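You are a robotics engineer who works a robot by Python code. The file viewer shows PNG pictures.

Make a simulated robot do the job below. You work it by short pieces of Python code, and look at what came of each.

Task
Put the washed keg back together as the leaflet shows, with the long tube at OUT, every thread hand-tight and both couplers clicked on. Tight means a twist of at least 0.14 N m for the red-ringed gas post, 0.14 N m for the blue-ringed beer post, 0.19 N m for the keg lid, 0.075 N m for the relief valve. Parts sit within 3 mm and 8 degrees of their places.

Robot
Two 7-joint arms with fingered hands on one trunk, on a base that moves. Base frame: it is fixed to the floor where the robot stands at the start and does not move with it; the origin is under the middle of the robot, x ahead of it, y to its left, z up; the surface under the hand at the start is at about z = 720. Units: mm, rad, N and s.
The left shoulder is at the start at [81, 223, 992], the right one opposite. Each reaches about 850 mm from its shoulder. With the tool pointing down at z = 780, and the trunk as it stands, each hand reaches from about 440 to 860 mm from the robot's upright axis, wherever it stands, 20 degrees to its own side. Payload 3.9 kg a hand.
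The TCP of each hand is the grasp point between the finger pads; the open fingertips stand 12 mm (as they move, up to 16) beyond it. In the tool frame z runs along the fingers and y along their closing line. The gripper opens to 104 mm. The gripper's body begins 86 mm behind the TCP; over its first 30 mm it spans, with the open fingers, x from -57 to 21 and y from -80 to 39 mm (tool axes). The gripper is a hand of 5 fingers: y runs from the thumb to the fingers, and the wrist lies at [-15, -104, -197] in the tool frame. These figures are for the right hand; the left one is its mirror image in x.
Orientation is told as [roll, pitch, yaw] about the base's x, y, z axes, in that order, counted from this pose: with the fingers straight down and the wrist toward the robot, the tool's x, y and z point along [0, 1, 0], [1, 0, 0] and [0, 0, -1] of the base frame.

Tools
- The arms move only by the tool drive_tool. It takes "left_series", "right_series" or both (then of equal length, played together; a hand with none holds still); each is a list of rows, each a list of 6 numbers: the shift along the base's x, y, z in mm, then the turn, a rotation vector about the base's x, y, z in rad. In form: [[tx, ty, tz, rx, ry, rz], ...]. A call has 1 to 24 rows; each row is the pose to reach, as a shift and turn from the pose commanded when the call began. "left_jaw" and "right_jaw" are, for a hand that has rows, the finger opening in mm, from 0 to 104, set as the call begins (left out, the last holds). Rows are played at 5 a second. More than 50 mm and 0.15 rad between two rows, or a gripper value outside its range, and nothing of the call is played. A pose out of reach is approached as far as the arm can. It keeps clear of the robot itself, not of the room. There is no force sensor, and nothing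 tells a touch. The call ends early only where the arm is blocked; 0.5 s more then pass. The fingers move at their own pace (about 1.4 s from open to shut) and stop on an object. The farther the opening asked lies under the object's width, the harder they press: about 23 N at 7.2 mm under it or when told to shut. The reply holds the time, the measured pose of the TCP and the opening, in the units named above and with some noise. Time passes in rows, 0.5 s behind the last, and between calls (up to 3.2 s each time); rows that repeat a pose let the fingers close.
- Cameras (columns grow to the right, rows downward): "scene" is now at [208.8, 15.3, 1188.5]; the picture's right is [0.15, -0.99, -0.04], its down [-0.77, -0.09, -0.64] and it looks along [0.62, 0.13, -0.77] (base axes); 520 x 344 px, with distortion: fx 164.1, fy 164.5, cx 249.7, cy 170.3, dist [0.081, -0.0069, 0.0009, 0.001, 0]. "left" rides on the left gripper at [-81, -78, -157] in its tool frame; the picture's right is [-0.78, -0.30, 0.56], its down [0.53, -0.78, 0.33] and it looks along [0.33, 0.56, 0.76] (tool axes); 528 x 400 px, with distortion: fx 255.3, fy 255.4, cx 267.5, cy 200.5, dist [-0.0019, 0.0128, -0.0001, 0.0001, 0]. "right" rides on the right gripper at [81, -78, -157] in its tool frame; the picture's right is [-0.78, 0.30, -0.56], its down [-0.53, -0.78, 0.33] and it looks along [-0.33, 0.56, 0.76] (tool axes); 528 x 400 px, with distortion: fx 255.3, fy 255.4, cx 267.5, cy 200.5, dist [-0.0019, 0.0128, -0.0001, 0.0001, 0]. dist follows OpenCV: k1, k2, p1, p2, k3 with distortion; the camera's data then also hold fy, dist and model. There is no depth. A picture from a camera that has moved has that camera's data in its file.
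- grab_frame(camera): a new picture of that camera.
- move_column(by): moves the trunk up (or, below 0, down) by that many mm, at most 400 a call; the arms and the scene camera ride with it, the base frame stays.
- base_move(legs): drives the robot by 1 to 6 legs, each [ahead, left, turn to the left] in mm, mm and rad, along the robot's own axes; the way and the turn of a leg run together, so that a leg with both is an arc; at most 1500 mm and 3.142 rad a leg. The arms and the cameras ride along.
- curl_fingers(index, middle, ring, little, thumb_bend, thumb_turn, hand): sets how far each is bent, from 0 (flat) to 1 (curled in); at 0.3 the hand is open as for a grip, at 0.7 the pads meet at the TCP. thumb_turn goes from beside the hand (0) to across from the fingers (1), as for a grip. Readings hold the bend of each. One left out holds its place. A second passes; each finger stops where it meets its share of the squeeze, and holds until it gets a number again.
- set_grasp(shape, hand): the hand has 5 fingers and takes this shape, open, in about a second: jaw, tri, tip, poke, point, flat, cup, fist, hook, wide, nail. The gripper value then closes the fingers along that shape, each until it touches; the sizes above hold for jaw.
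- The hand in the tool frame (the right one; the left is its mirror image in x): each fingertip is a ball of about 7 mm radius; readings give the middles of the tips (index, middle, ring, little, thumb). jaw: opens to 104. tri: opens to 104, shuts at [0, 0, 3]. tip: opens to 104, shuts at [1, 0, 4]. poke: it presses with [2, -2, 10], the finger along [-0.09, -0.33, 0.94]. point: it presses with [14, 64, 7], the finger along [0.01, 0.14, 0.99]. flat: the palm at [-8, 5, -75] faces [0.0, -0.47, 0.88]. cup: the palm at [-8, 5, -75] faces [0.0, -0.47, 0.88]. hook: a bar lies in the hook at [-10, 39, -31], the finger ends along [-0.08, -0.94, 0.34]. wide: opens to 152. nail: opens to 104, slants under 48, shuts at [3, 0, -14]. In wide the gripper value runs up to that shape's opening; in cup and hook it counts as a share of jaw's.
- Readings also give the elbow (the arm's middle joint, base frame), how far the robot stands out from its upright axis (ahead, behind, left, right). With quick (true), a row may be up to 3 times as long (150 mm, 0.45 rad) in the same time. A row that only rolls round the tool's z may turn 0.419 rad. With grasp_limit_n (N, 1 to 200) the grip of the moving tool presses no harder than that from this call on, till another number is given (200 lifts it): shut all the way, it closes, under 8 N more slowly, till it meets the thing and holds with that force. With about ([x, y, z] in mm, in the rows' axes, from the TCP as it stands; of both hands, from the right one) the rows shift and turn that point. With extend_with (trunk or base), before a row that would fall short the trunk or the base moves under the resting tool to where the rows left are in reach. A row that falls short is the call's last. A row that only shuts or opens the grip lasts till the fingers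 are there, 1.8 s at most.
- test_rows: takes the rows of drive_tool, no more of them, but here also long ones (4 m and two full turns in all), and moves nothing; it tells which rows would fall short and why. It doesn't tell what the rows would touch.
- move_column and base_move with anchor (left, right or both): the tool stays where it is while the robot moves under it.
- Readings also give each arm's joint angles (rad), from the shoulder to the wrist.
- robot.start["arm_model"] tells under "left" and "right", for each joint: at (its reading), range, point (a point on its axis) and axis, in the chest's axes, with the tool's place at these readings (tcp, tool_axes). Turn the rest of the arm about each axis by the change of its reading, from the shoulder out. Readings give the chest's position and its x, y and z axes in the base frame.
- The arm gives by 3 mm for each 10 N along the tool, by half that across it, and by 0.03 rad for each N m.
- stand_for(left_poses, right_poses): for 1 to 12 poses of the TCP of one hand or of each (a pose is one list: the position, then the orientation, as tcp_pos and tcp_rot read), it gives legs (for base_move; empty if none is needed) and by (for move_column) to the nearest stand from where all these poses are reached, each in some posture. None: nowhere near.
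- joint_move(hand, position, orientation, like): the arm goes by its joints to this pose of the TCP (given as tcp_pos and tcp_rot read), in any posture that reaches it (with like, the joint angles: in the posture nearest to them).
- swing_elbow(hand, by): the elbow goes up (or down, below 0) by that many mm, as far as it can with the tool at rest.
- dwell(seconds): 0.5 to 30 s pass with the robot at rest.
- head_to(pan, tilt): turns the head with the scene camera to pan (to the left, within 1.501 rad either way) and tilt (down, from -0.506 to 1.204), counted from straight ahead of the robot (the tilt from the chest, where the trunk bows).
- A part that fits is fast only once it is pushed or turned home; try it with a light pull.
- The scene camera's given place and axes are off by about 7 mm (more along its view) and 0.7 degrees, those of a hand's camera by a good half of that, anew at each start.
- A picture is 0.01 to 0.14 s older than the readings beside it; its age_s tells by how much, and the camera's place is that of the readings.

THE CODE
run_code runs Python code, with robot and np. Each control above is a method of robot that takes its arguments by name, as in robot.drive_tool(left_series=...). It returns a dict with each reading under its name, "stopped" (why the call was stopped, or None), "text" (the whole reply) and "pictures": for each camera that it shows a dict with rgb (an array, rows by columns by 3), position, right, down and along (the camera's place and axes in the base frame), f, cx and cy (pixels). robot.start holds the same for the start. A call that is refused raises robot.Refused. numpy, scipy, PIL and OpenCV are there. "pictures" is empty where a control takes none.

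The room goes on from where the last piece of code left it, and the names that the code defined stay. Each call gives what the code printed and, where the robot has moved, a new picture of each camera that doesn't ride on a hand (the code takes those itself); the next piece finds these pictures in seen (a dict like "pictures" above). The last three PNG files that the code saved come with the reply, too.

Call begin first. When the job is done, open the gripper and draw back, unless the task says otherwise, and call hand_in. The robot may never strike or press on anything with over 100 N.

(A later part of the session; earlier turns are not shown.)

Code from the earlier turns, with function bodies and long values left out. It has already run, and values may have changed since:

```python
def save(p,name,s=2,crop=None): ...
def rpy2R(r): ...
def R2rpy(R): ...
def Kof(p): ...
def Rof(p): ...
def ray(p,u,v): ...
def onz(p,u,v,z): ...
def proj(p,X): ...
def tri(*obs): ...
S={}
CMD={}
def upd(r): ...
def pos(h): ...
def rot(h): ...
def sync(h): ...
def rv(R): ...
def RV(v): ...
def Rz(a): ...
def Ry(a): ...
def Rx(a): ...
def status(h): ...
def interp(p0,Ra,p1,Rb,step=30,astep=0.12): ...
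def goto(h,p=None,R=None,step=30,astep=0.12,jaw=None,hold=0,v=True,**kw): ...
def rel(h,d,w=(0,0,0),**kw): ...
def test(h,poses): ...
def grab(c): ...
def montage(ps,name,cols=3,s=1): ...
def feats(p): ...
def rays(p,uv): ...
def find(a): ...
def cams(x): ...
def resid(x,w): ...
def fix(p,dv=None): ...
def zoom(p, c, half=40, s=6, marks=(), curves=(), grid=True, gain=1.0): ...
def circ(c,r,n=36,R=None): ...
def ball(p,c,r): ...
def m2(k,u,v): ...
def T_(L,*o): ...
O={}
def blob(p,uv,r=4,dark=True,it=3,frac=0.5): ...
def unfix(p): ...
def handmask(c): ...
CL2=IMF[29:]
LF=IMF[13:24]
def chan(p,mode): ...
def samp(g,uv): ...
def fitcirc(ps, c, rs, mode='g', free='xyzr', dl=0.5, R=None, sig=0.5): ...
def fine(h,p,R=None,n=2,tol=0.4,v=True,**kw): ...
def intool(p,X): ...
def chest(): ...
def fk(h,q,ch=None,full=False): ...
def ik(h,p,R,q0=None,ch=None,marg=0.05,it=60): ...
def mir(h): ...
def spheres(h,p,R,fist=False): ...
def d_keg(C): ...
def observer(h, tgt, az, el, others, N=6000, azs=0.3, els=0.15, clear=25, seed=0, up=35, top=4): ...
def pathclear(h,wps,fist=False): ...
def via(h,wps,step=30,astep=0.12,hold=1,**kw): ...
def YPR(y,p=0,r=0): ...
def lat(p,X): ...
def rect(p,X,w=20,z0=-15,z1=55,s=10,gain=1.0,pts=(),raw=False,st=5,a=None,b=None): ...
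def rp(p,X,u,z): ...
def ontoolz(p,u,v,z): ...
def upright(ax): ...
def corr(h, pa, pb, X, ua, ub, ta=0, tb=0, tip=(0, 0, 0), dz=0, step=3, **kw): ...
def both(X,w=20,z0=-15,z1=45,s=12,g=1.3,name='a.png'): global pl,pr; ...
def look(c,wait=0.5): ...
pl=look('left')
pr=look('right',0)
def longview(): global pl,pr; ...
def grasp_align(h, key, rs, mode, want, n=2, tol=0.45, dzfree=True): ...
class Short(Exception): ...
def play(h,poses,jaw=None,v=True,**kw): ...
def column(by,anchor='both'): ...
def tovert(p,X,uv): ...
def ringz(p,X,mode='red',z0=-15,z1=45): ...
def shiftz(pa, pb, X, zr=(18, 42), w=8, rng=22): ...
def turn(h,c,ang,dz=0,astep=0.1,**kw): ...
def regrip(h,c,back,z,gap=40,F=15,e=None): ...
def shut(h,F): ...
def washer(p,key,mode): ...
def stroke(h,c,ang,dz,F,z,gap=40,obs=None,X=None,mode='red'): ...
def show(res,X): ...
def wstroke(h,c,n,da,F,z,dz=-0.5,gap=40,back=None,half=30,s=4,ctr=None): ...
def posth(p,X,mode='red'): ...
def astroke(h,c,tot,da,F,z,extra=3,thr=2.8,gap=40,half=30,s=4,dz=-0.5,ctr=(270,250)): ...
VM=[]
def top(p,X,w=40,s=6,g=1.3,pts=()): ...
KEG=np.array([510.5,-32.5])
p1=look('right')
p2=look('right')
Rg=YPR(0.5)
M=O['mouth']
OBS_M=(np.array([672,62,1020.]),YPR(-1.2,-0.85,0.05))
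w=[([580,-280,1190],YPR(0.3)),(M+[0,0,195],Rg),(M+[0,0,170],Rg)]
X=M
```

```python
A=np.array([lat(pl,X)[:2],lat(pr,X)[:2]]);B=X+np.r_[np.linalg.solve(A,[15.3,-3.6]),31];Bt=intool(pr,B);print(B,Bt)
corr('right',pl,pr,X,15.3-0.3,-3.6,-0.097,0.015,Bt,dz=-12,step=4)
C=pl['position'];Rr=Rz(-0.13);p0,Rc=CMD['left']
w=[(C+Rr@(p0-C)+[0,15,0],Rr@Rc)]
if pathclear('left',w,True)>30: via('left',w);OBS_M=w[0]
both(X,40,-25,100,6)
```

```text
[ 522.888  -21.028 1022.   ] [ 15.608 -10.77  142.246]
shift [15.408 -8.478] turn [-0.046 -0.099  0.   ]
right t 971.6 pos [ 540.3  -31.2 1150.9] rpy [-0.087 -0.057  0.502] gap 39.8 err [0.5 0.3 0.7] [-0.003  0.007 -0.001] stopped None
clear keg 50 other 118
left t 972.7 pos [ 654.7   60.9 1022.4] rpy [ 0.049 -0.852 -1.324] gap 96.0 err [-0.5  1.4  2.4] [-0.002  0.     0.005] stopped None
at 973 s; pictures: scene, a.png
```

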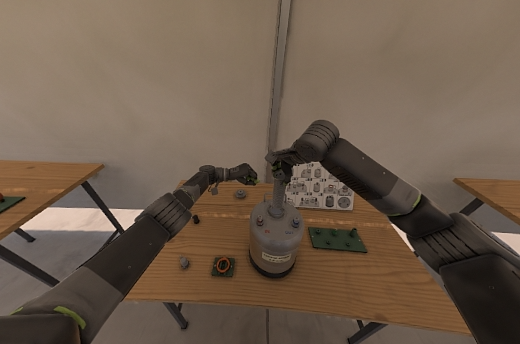

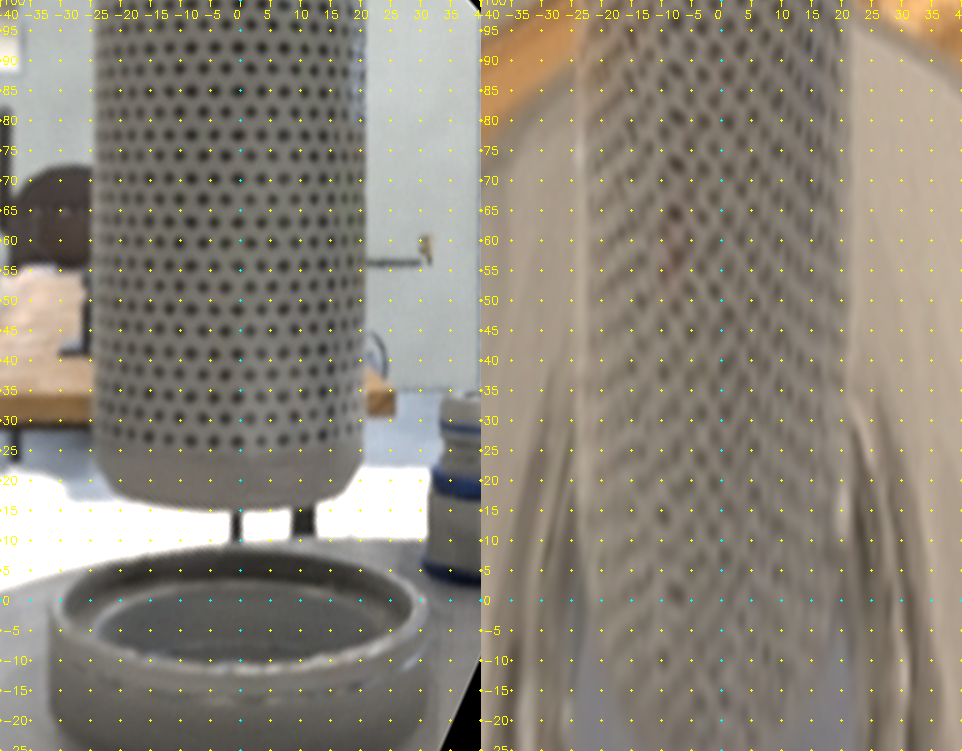

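```python
corr('right',pl,pr,X,-1.3,-0.8,dz=-34,step=3.5)
both(X,40,-25,100,6);print(pr['tips'][[0,1,4]])
```

```text
shift [-1.287 -0.433] turn [-0.  0.  0.]
right t 975.8 pos [ 538.4  -32.7 1116.8] rpy [-0.087 -0.057  0.504] gap 40.0 err [-0.1 -0.8  0.6] [-0.003  0.007  0.001] stopped None
[[  8.1  26.4   3.8]
 [ -9.   23.4   3.1]
 [  0.  -29.    2.8]]
at 976 s; pictures: scene, a.png
```

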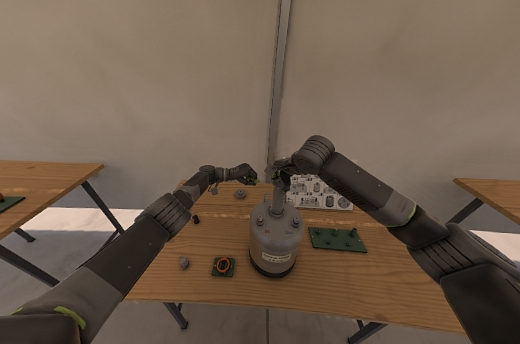

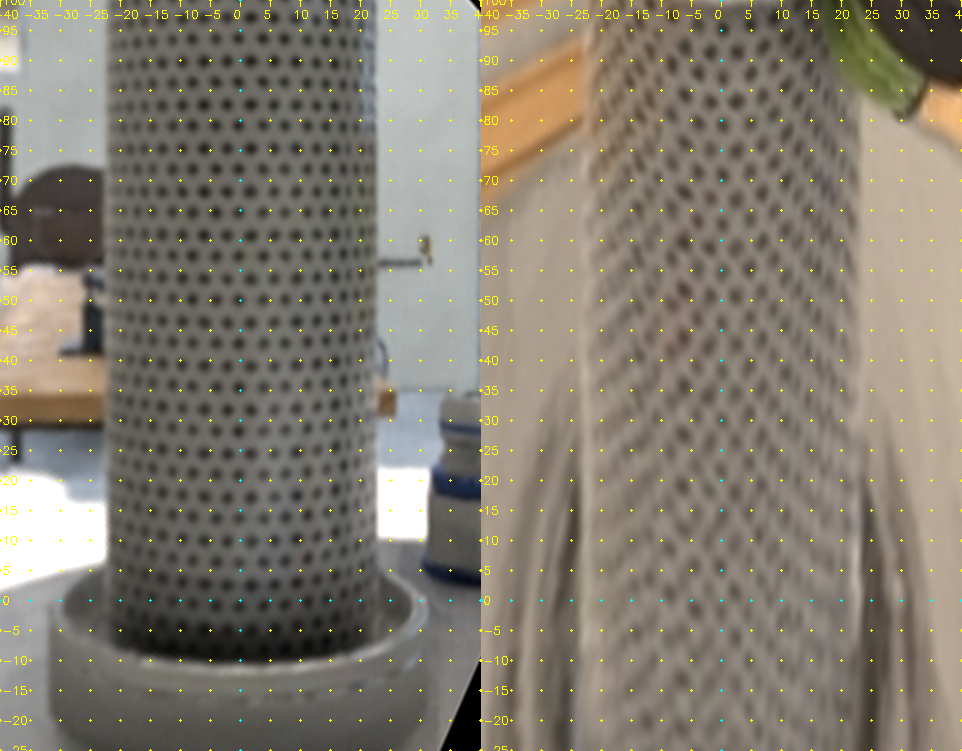

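```python
rel('right',[0.3,0.3,-85],step=6,hold=1)
pl=look('left');pr=look('right',0)
montage([rect(pl,X,85,-25,70,7,1.3,st=10)],'a.png',1)
montage([top(q,[538.6,-29.6,1008],85,4) for q in VM[:2]],'b.png',2)
```

```text
right t 979.6 pos [ 537.8  -32.3 1032.6] rpy [-0.087 -0.057  0.504] gap 39.3 err [-1.  -0.7  1.4] [-0.003  0.007  0.001] stopped None
at 980 s; pictures: scene, a.png, b.png
```

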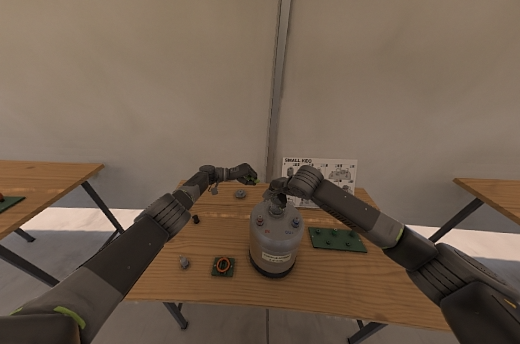

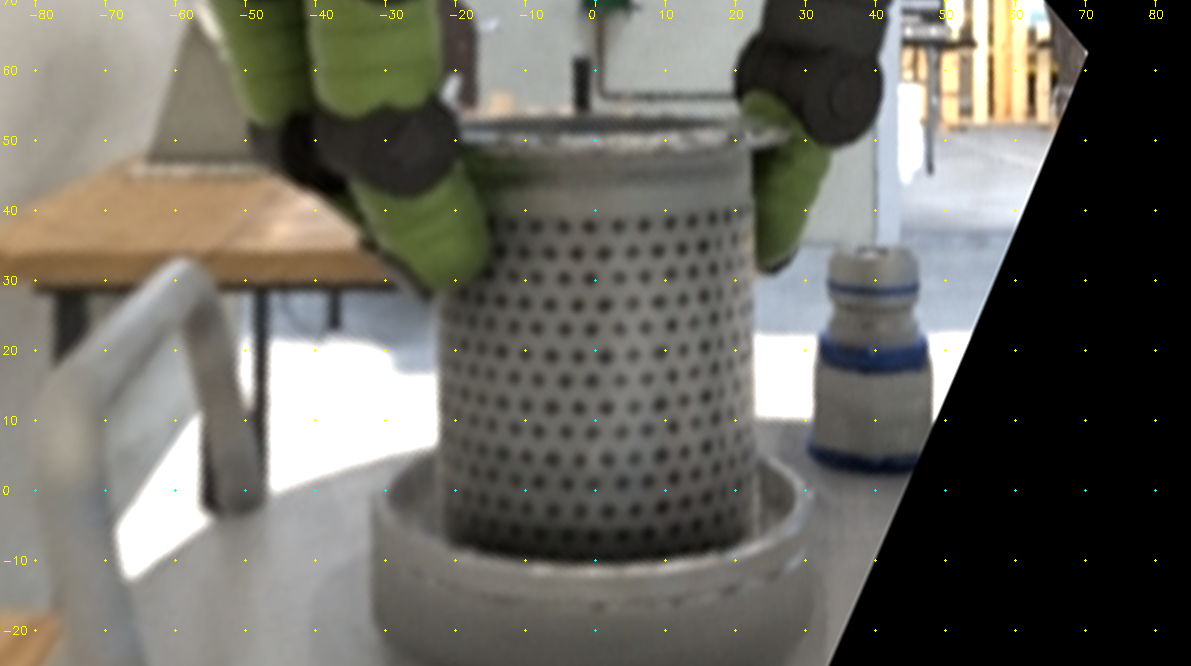

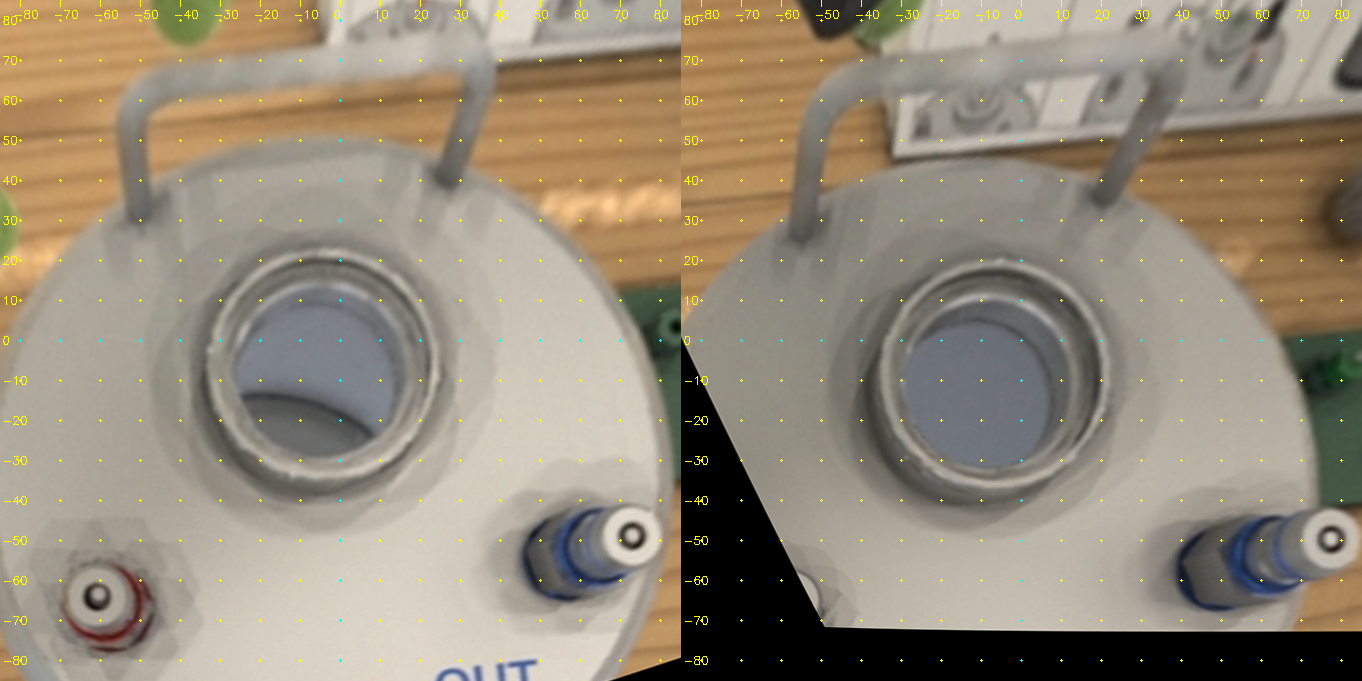

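```python
turn('right',M[:2],0.15,-26.5,astep=0.02)
a0=rect(look('left'),X,60,-25,50,6,1.3,st=10)
rel('right',[0,0,0],jaw=62,hold=4)
a1=rect(look('left'),X,60,-25,50,6,1.3,st=10)
if S['right_finger_gap']>56: rel('right',[0,0,60],step=8)
a2=rect(look('left'),X,60,-25,50,6,1.3,st=10);q=look('right',0)
montage([a0,a1,a2,top(q,M,45,5)],'a.png',2)
```

```text
right t 982.1 pos [ 539.   -31.2 1006.4] rpy [-0.088 -0.06   0.656] gap 39.4 err [-0.1  0.4  1.7] [-0.003  0.004  0.003] stopped None
right t 984.8 pos [ 538.9  -31.1 1006.6] rpy [-0.088 -0.057  0.651] gap 62.9 err [-0.2  0.5  1.9] [-0.005  0.006 -0.002] stopped None
right t 987.4 pos [ 539.3  -30.4 1068.1] rpy [-0.086 -0.057  0.651] gap 62.9 err [0.2 1.2 3.4] [-0.003  0.008 -0.002] stopped None
at 988 s; pictures: scene, a.png
```

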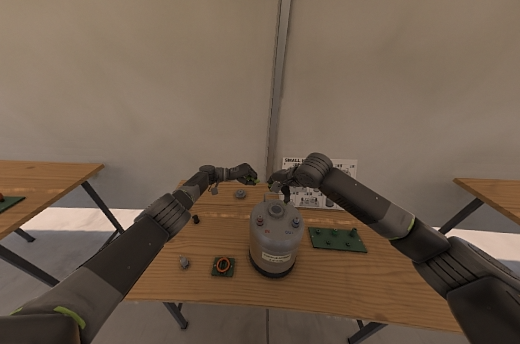

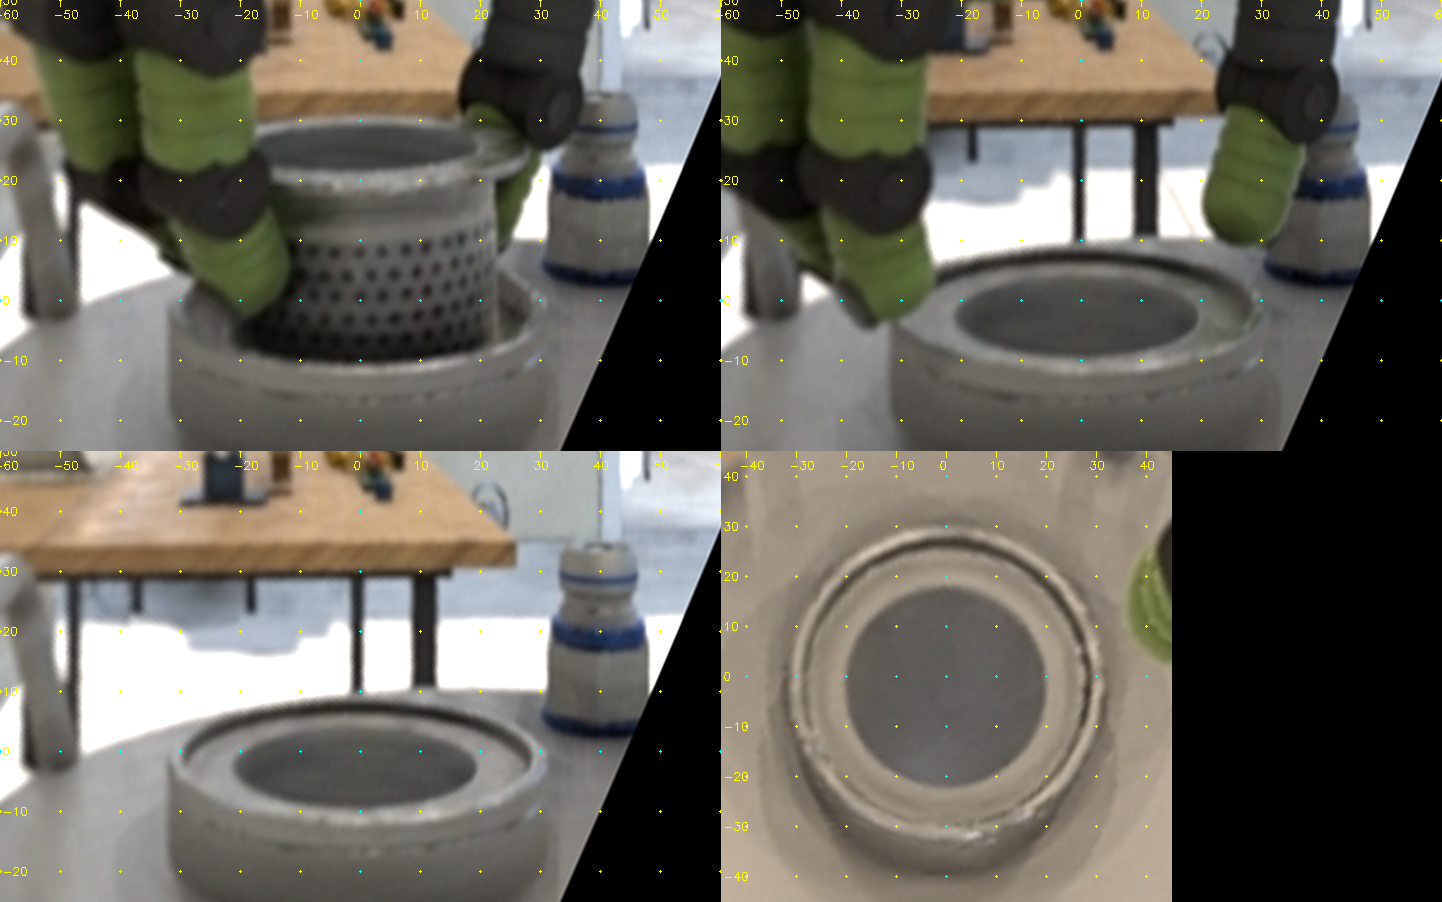

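```python
via('right',[([560,-250,1090],YPR(0.7))])
via('left',[([640,180,1060],YPR(-1.2,-0.7)),([520,300,1000],YPR(-1.0,-0.4))])
column(-230)
upd(robot.set_grasp(shape='tri',hand='left'))
w=[([520,300,860],YPR(-1.2,-0.6)),([510,215,800],YPR(-1.3,-0.8,0.1))]
for p_,R_ in w: print(p_+R_@[-81,-78,-157],p_+R_@[15,-104,-197])
test('left',w);pathclear('left',w)
```

```text
right t 990.6 pos [ 560.6 -249.9 1090.3] rpy [0.001 0.    0.699] gap 62.9 err [0.6 0.1 0.3] [ 0.001  0.001 -0.001] stopped None
left t 994.3 pos [ 519.5  302.7 1001.5] rpy [-0.003 -0.402 -1.001] gap 96.0 err [-0.5  2.7  1.5] [-0.003  0.001 -0.002] stopped None
column None [-161.0, 230.0] [ 519.8  303.7 1002.5] [ 559.3 -248.4 1091.2]
[389.055 413.274 945.536] [462.571 489.112 963.868]
[374.278 344.    847.249] [448.147 420.073 863.004]
every row is in reach
left fingertips at the last pose, as now bent (base frame): [[514.0, 173.0, 833.0], [531.0, 178.0, 836.0], [516.0, 266.0, 834.0], [524.0, 275.0, 839.0], [499.0, 251.0, 757.0]]
clear keg 112 other 483
at 999 s; pictures: scene
```

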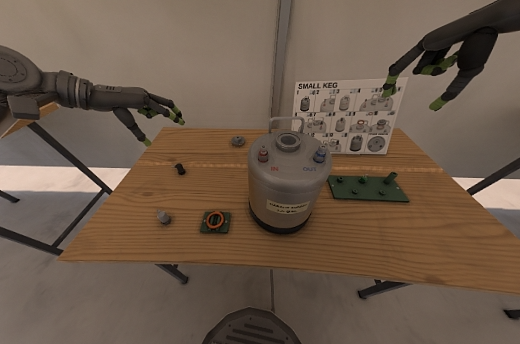

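```python
w=[([520,300,880],YPR(-1.2,-0.6)),([500,225,835],YPR(-1.35,-0.65,0.1))]
via('left',w,jaw=70,step=20)
q=look('left');VR=[q];print(S['left_elbow'])
montage([q],'b.png',1,1.5)
montage([rect(q,O['ring'],50,-45,30,10,1.3)],'a.png',1)
```

```text
left t 1003.1 pos [499.2 221.  834.5] rpy [ 0.098 -0.65  -1.34 ] gap 69.0 err [-0.8 -4.  -0.5] [-0.     0.002  0.009] stopped None
[161.4, 521.2, 942.4]
at 1004 s; pictures: scene, b.png, a.png
```

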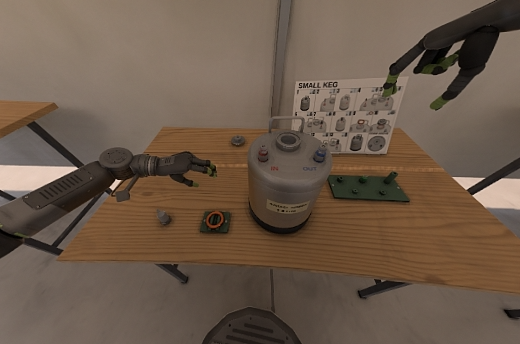

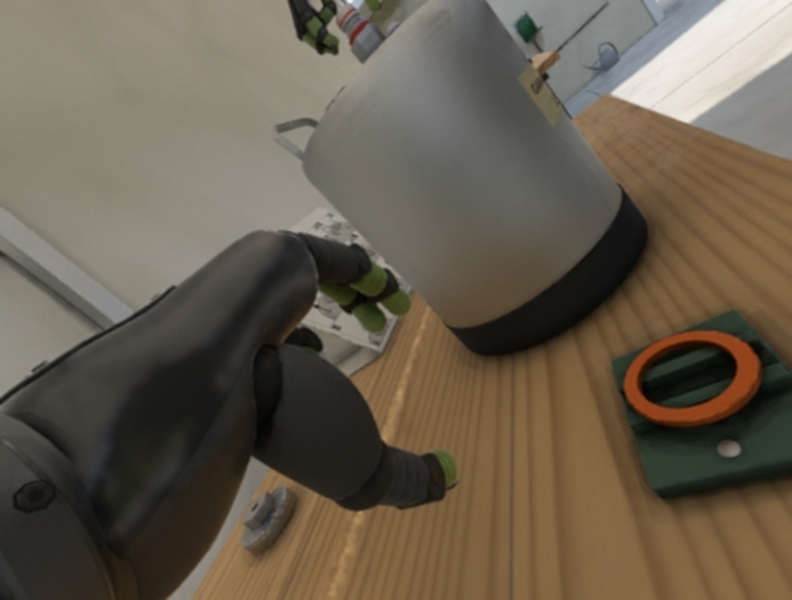

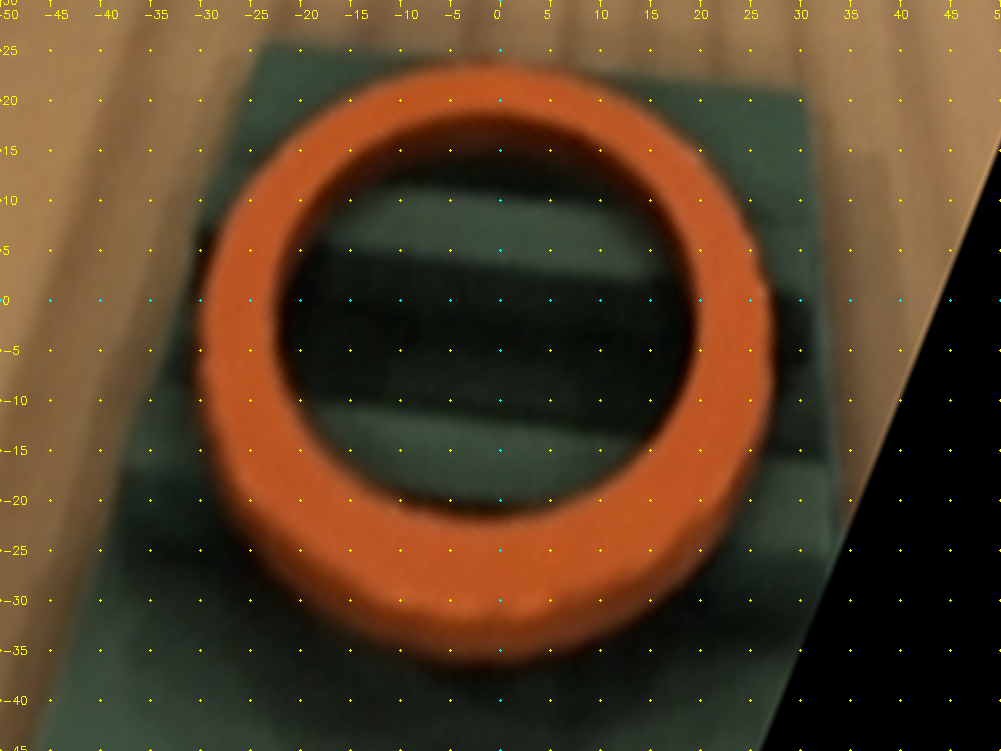

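```python
a=fitcirc([q,CL2[6],LF[0],LF[1],LF[4],LF[10]],[410.8,176,742.5],[(21,1),(28.3,-1)],'red');print(a)
O['ring']=np.array([410.9,176.0,742.5])
Rg=YPR(-1.48)
w=[([440,200,850],YPR(-1.45,-0.2)),(O['ring']+[0,0,60],Rg),(O['ring']+[0,0,25],Rg)]
pathclear('left',w);via('left',w,step=15,jaw=74)
RS=[(20.9,1),(28.4,-1)]
p,X=grasp_align('left','ring',RS,'red',[0,0.3,22],n=1)
print(p['tips'][[0,1,4]],S['left_elbow'])
montage([zoom(p,proj(p,X),80,4,marks=[proj(p,p['tcp'])],curves=[proj(p,circ(X,r_)) for r_ in(20.9,28.4)],gain=1.3)],'a.png',1)
```

```text
(array([411.241, 176.11 , 742.3  ]), array([20.642, 28.61 ]), np.float64(5.339614146885037))
clear keg 65 other 422
left t 1006.5 pos [411.5 176.3 766.9] rpy [ 0.007 -0.001 -1.476] gap 72.5 err [ 0.6  0.3 -0.6] [-0.    -0.007  0.004] stopped None
  seen [411.047 175.796 742.5  ] score 5.6 tool [-1.804  0.227 24.921]
  seen [409.317 175.911 742.5  ] score 5.5 tool [ 0.541  0.317 23.424]
[[ -9.7  44.4   4.2]
 [  8.6  44.2   3.9]
 [  0.3 -45.2   3.9]] [207.7, 505.9, 952.4]
at 1008 s; pictures: scene, a.png
```

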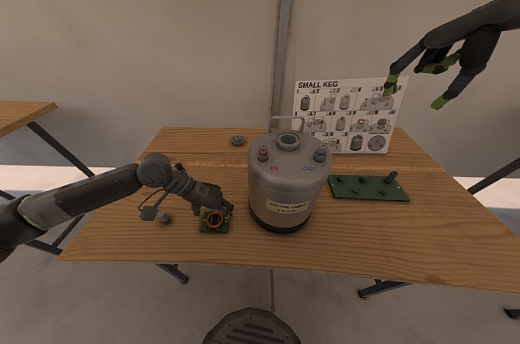

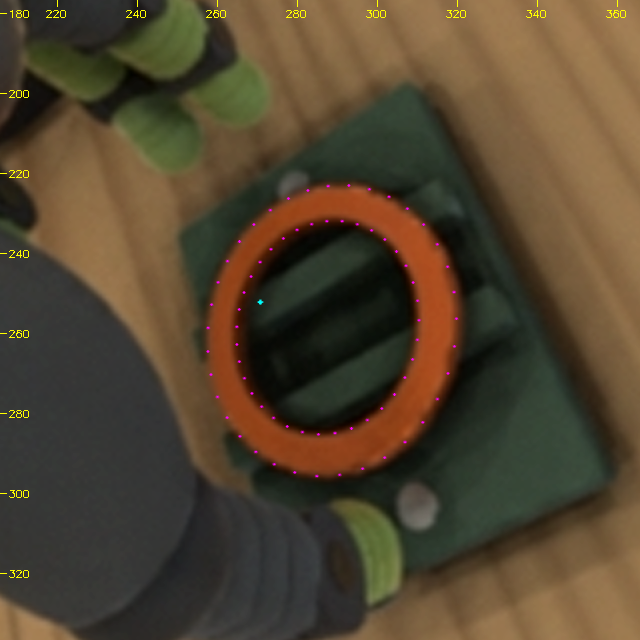

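```python
O['ring']=np.array([410.3,175.9,742.3])
p0,X=grasp_align('left','ring',RS,'red',[0,0.3,3.8],n=3,tol=0.7)
rel('left',[0,0,0],jaw=0,hold=5,grasp_limit_n=4)
p1=look('left');print(p1['tips'][[0,1,4]])
rel('left',[0,0,16],step=4,hold=1)
p2=look('left');print(p2['tips'][[0,1,4]])
montage([zoom(q,proj(q,q['tcp']),60,4,marks=[proj(q,q['tcp'])],gain=1.4) for q in(p0,p1,p2)],'a.png',3)
```

```text
seen [409.387 175.899 742.3  ] score 5.3 tool [ 0.603  0.325 23.632]
  seen [410.84  175.282 742.3  ] score 5.0 tool [-0.349  0.606  2.393]
  seen [411.05  174.792 742.3  ] score 5.1 tool [-1.018 -0.296  3.842]
  seen [410.221 175.974 742.3  ] score 4.8 tool [0.43  0.637 4.004]
left t 1014.9 pos [410.  175.4 746.4] rpy [ 0.007 -0.001 -1.476] gap 50.5 err [ 0.9 -0.7 -0. ] [-0.    -0.007  0.004] stopped None
[[ -9.1  32.1   4.5]
 [  8.2  32.1   3.8]
 [  0.  -34.5   2.9]]
left t 1016.8 pos [409.3 176.1 761.3] rpy [ 0.007 -0.001 -1.475] gap 50.4 err [ 0.2 -0.  -1.1] [-0.    -0.007  0.005] stopped None
[[ -9.1  32.1   4.5]
 [  8.2  32.1   3.8]
 [  1.1 -34.2   2.5]]
at 1017 s; pictures: scene, a.png
```

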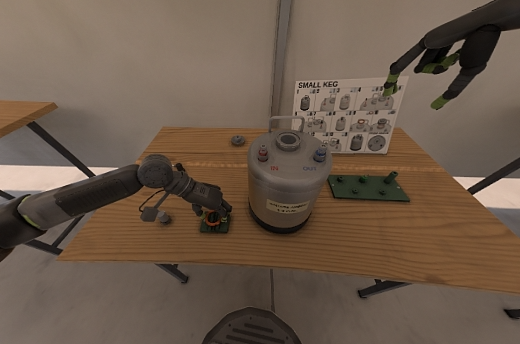

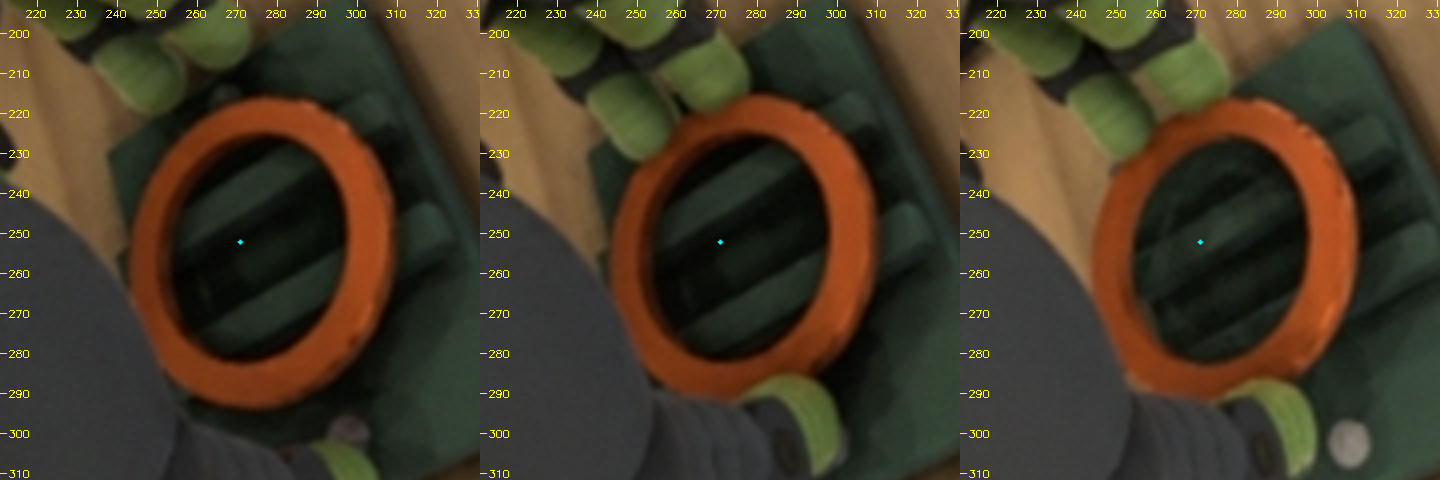

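```python
def d_keg(C):
    dr=np.hypot(*(C[:,:2]-KEG).T)-107;dz=C[:,2]-992
    d=np.where((dr>0)&(dz>0),np.hypot(dr,dz),np.maximum(dr,dz))
    a=np.array([601,20,1010.]);b=np.array([611,-64,1010.]);t=np.clip((C-a)@(b-a)/((b-a)@(b-a)),0,1)
    return np.minimum(d,np.linalg.norm(C-a-t[:,None]*(b-a),axis=1)-6)
via('left',[([420,200,860],Rg),([470,200,1000],YPR(-1.3))],step=20)
column(190)
upd(robot.set_grasp(shape='fist',hand='right'))
OBSR_M=(np.array([660,-130,1020.]),YPR(1.3,-0.85,-0.05))
w=[([650,-220,1060],YPR(1.2,-0.75)),OBSR_M]
if pathclear('right',w,True)>30: via('right',w)
Rg=YPR(-1.3)
w=[([480,170,1075],Rg),(M+[0,0,80],Rg),(M+[0,0,32],Rg)]
if pathclear('left',w)>10: via('left',w,step=15)
X=M;pl=look('left');pr=look('right',0)
montage([rect(pr,X,50,-25,50,8,1.3),top(pl,X,50,6)],'a.png',2);print(lat(pl,X),lat(pr,X),pl['tips'][[0,1,4]])
```

```text
left t 1020.7 pos [471.6 199.4 997.8] rpy [ 0.005 -0.001 -1.298] gap 50.3 err [ 1.6 -0.6 -2.2] [ 0.    -0.005  0.002] stopped None
column None [-351.0, 40.0] [472.6 200.8 995.8] [ 559.7 -248.9 1090.1]
clear keg 61 other 301
right t 1028.8 pos [ 661.7 -129.6 1019.1] rpy [-0.052 -0.853  1.305] gap 0.0 err [ 1.7  0.4 -0.9] [ 0.003 -0.002  0.003] stopped None
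clear keg 19 other 75
left t 1035.0 pos [ 539.8  -30.1 1022.5] rpy [-0.003  0.001 -1.302] gap 50.0 err [ 1.2 -0.5 -0.5] [ 0.     0.003 -0.002] stopped None
[-0.452 -0.892  0.   ] [ 1.    -0.004  0.   ] [[ -9.1  32.1   4.5]
 [  8.2  32.1   3.8]
 [  0.2 -33.8   2.6]]
at 1036 s; pictures: scene, a.png
```

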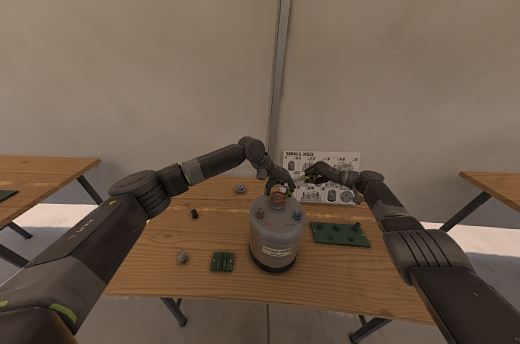

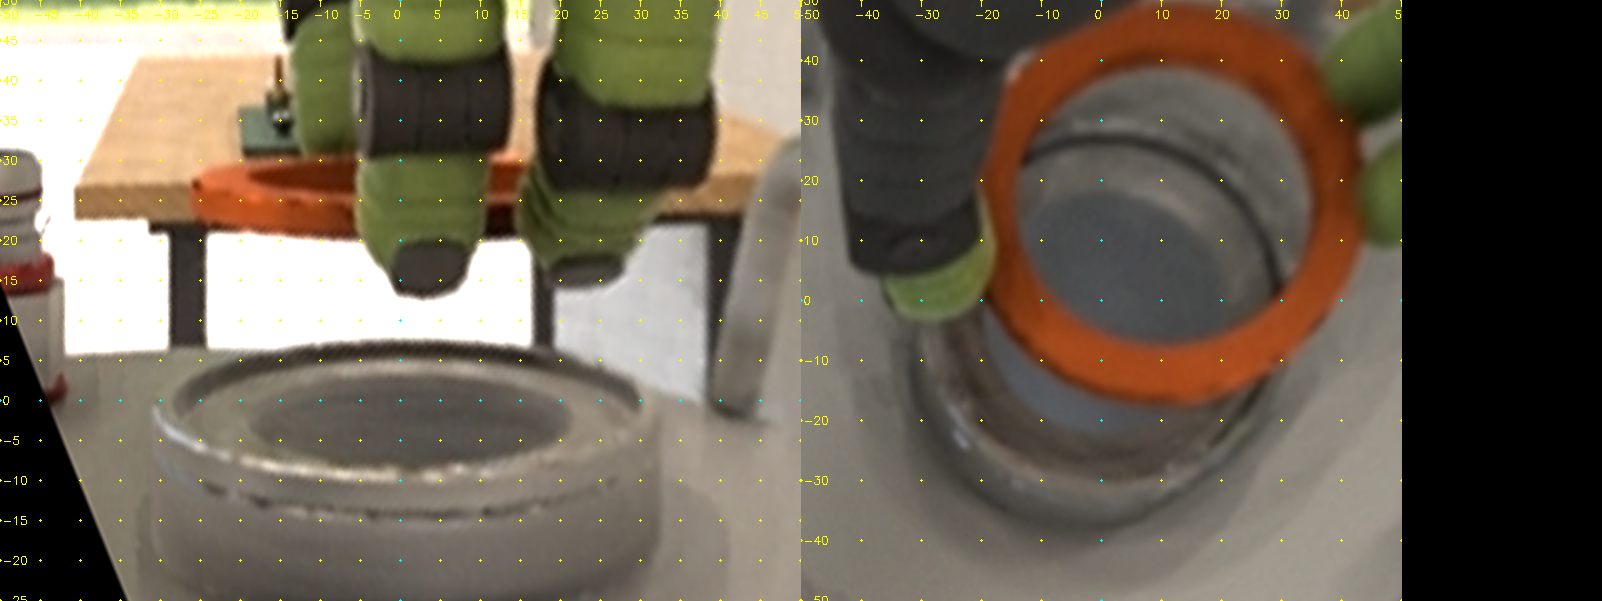

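```python
rel('left',[-1.5,0,-18],step=4,hold=1)
def ringview():
    global pl,pr
    pl=look('left');pr=look('right',0)
    montage([rect(pr,X,42,-20,25,10,1.3),rect(pl,X,42,-55,55,10,1.5)[::2]],'a.png',2)
ringview()
```

```text
left t 1037.0 pos [ 536.7  -31.8 1006.4] rpy [-0.003  0.001 -1.302] gap 50.0 err [-0.4 -2.2  1.4] [ 0.     0.003 -0.002] stopped None
at 1038 s; pictures: scene, a.png
```

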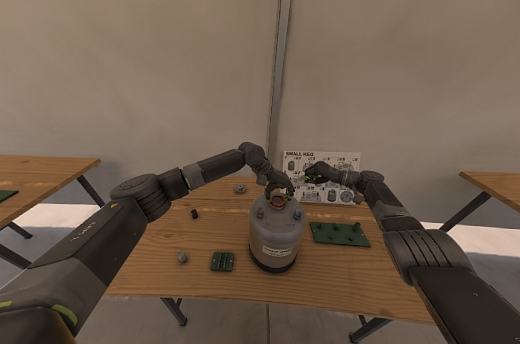

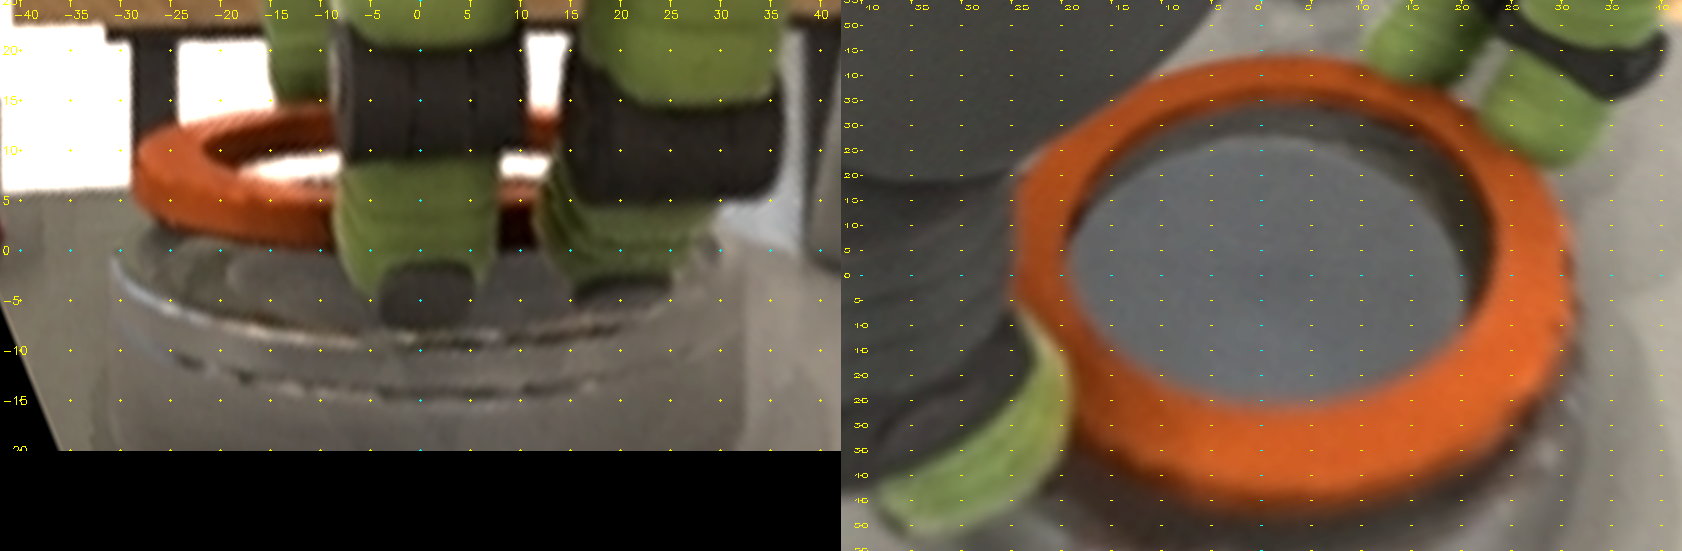

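```python
corr('left',pl,pr,X,1.6,-1.0,dz=-4,step=1.5)
ringview()
```

```text
shift [1.005 1.287] turn [-0.  0.  0.]
left t 1038.8 pos [ 538.5  -28.  1003.5] rpy [-0.003 -0.001 -1.302] gap 50.0 err [0.4 0.3 2.5] [-0.002  0.003 -0.002] stopped None
at 1039 s; pictures: scene, a.png
```

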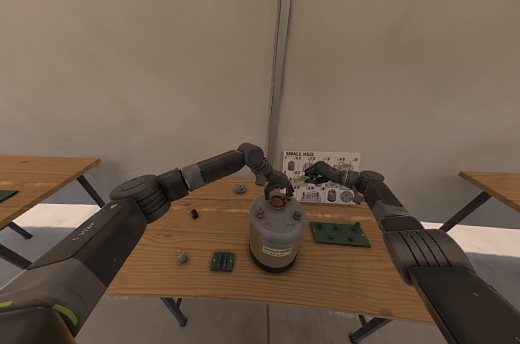

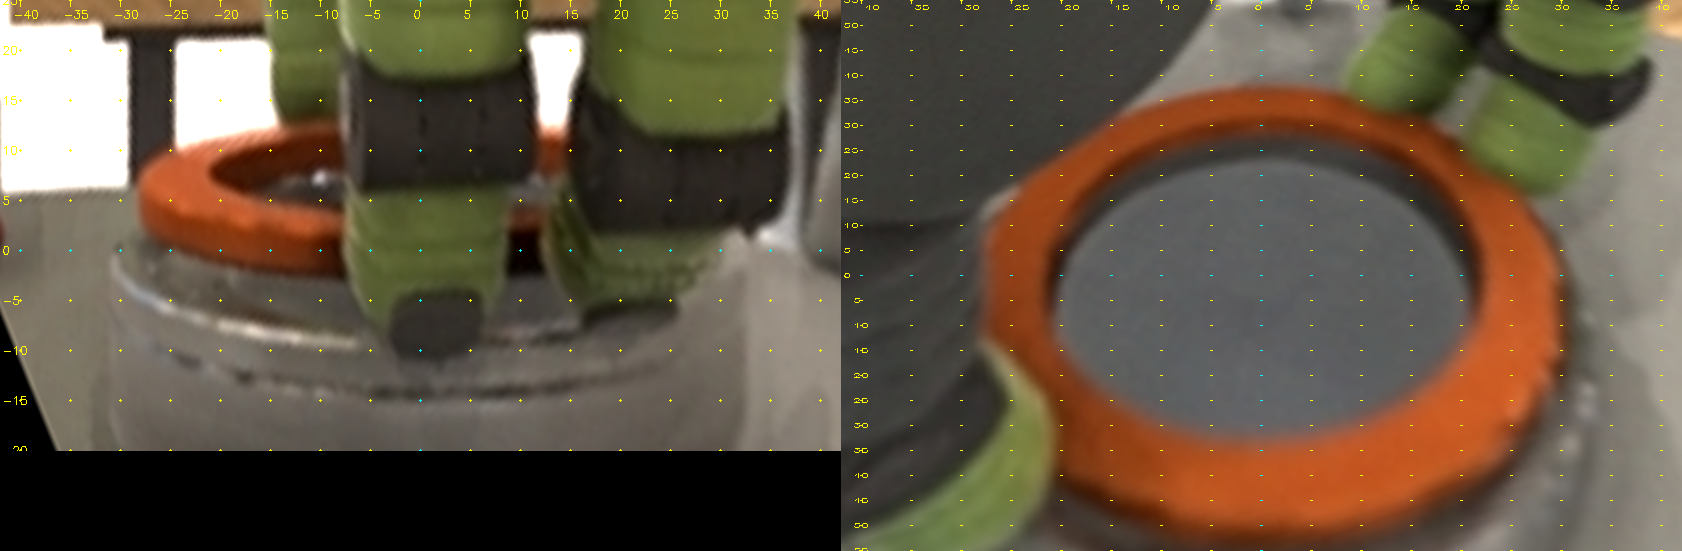

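```python
rel('left',[0.2,0,-2.5],step=1,hold=1)
ringview();print(pl['tips'][[0,1,4]])
```

```text
left t 1040.4 pos [ 537.   -29.2 1001.9] rpy [-0.003 -0.008 -1.299] gap 50.6 err [-1.3 -0.9  3.4] [-0.009  0.001  0.001] stopped None
[[ -9.1  32.1   4.5]
 [  9.3  31.9   2.9]
 [ -1.7 -33.8   3. ]]
at 1041 s; pictures: scene, a.png
```

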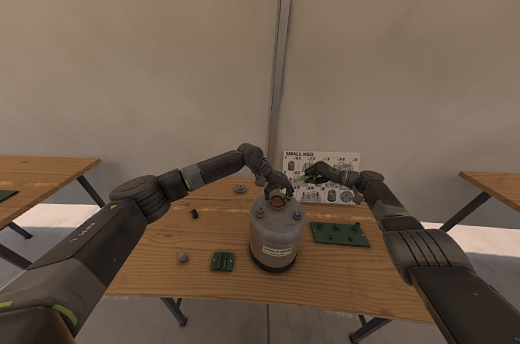

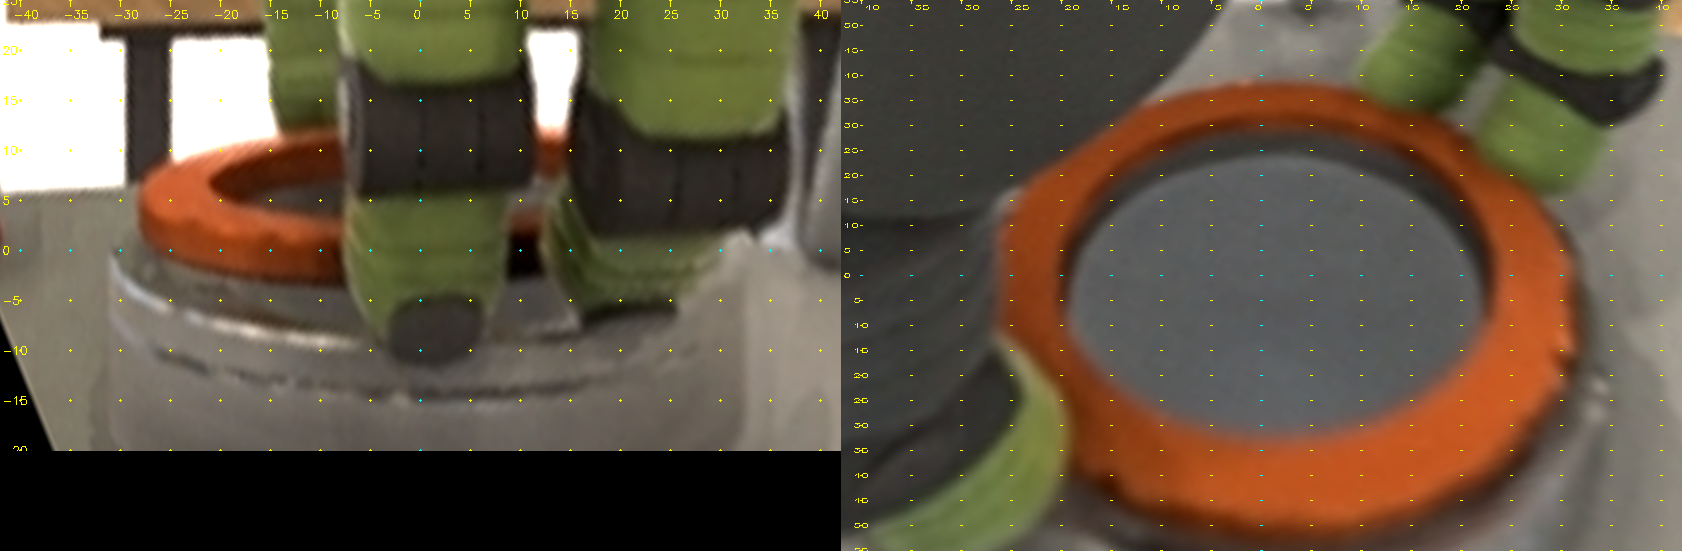

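```python
rel('left',[0,0,1.8],hold=1)
a0=look('right');q0=look('left',0)
rel('left',[0,0,0],jaw=64,hold=4)
a1=look('right')
if S['left_finger_gap']>58: rel('left',[0,0,50],step=6)
a2=look('right');q=look('left',0)
montage([rect(z,X,42,-20,25,9,1.3) for z in(a0,a1,a2)]+[top(q,X,40,5)],'a.png',2)
```

```text
left t 1041.4 pos [ 536.7  -29.2 1002.2] rpy [-0.005 -0.007 -1.297] gap 50.4 err [-1.6 -0.9  1.9] [-0.008  0.003  0.003] stopped None
left t 1043.9 pos [ 535.9  -28.3 1000.7] rpy [-0.003 -0.002 -1.299] gap 62.6 err [-2.4  0.   0.4] [-0.003  0.002  0.001] stopped None
left t 1046.7 pos [ 536.2  -29.3 1051.6] rpy [-0.003 -0.002 -1.299] gap 62.6 err [-2.1 -1.   1.3] [-0.003  0.002  0.001] stopped None
at 1047 s; pictures: scene, a.png
```

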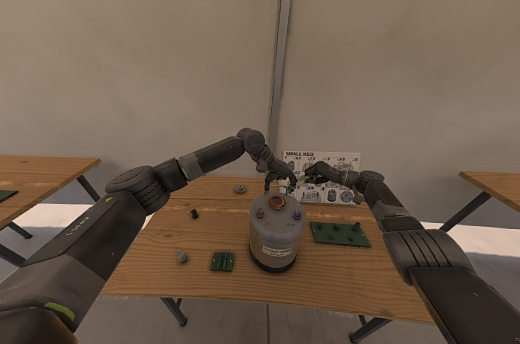

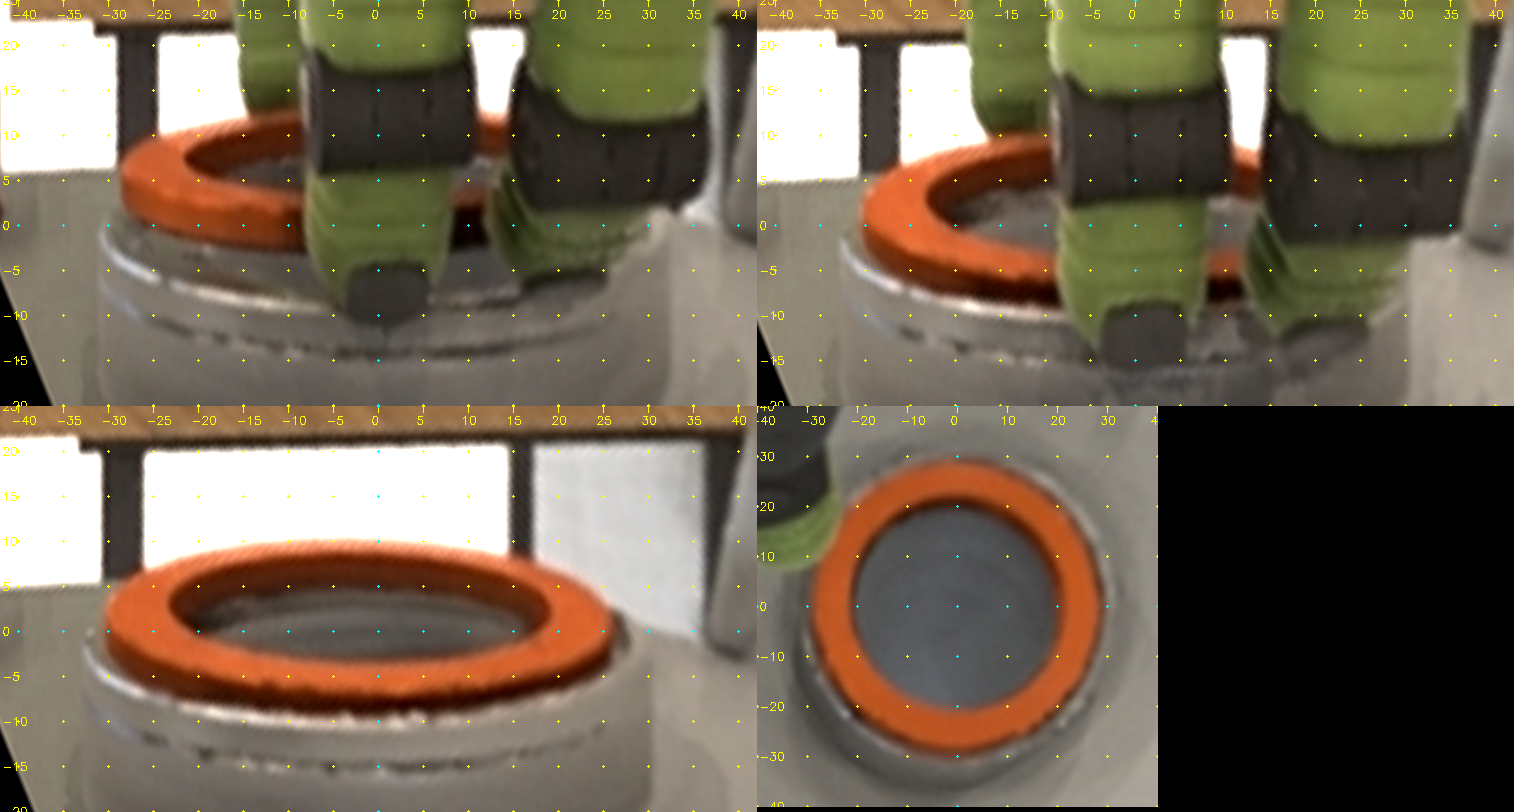

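```python
VM=[]
for p_,R_ in[([600,-30,1060],YPR(-0.6,0.1)),([650,20,1045],YPR(-0.7,-0.75,-0.2))]:
    w=[(np.array(p_,float),R_)]
    if pathclear('left',w)>22: via('left',w,step=20);VM.append(look('left'))
montage([top(VM[0],X+[0,0,1],38,8)]+[rect(z,X,38,-30,30,10,1.3) for z in VM[1:]],'a.png',2)
for z in VM: print(z['position'],lat(z,X))
```

```text
clear keg 29 other 61
left t 1049.1 pos [ 600.4  -31.4 1060.6] rpy [-0.001  0.099 -0.601] gap 62.6 err [ 0.4 -1.4  0.6] [-0.001 -0.    -0.001] stopped None
clear keg 16 other 67
[ 505.019  -64.547 1221.177] [ 0.721 -0.693  0.   ]
at 1050 s; pictures: scene, a.png
```

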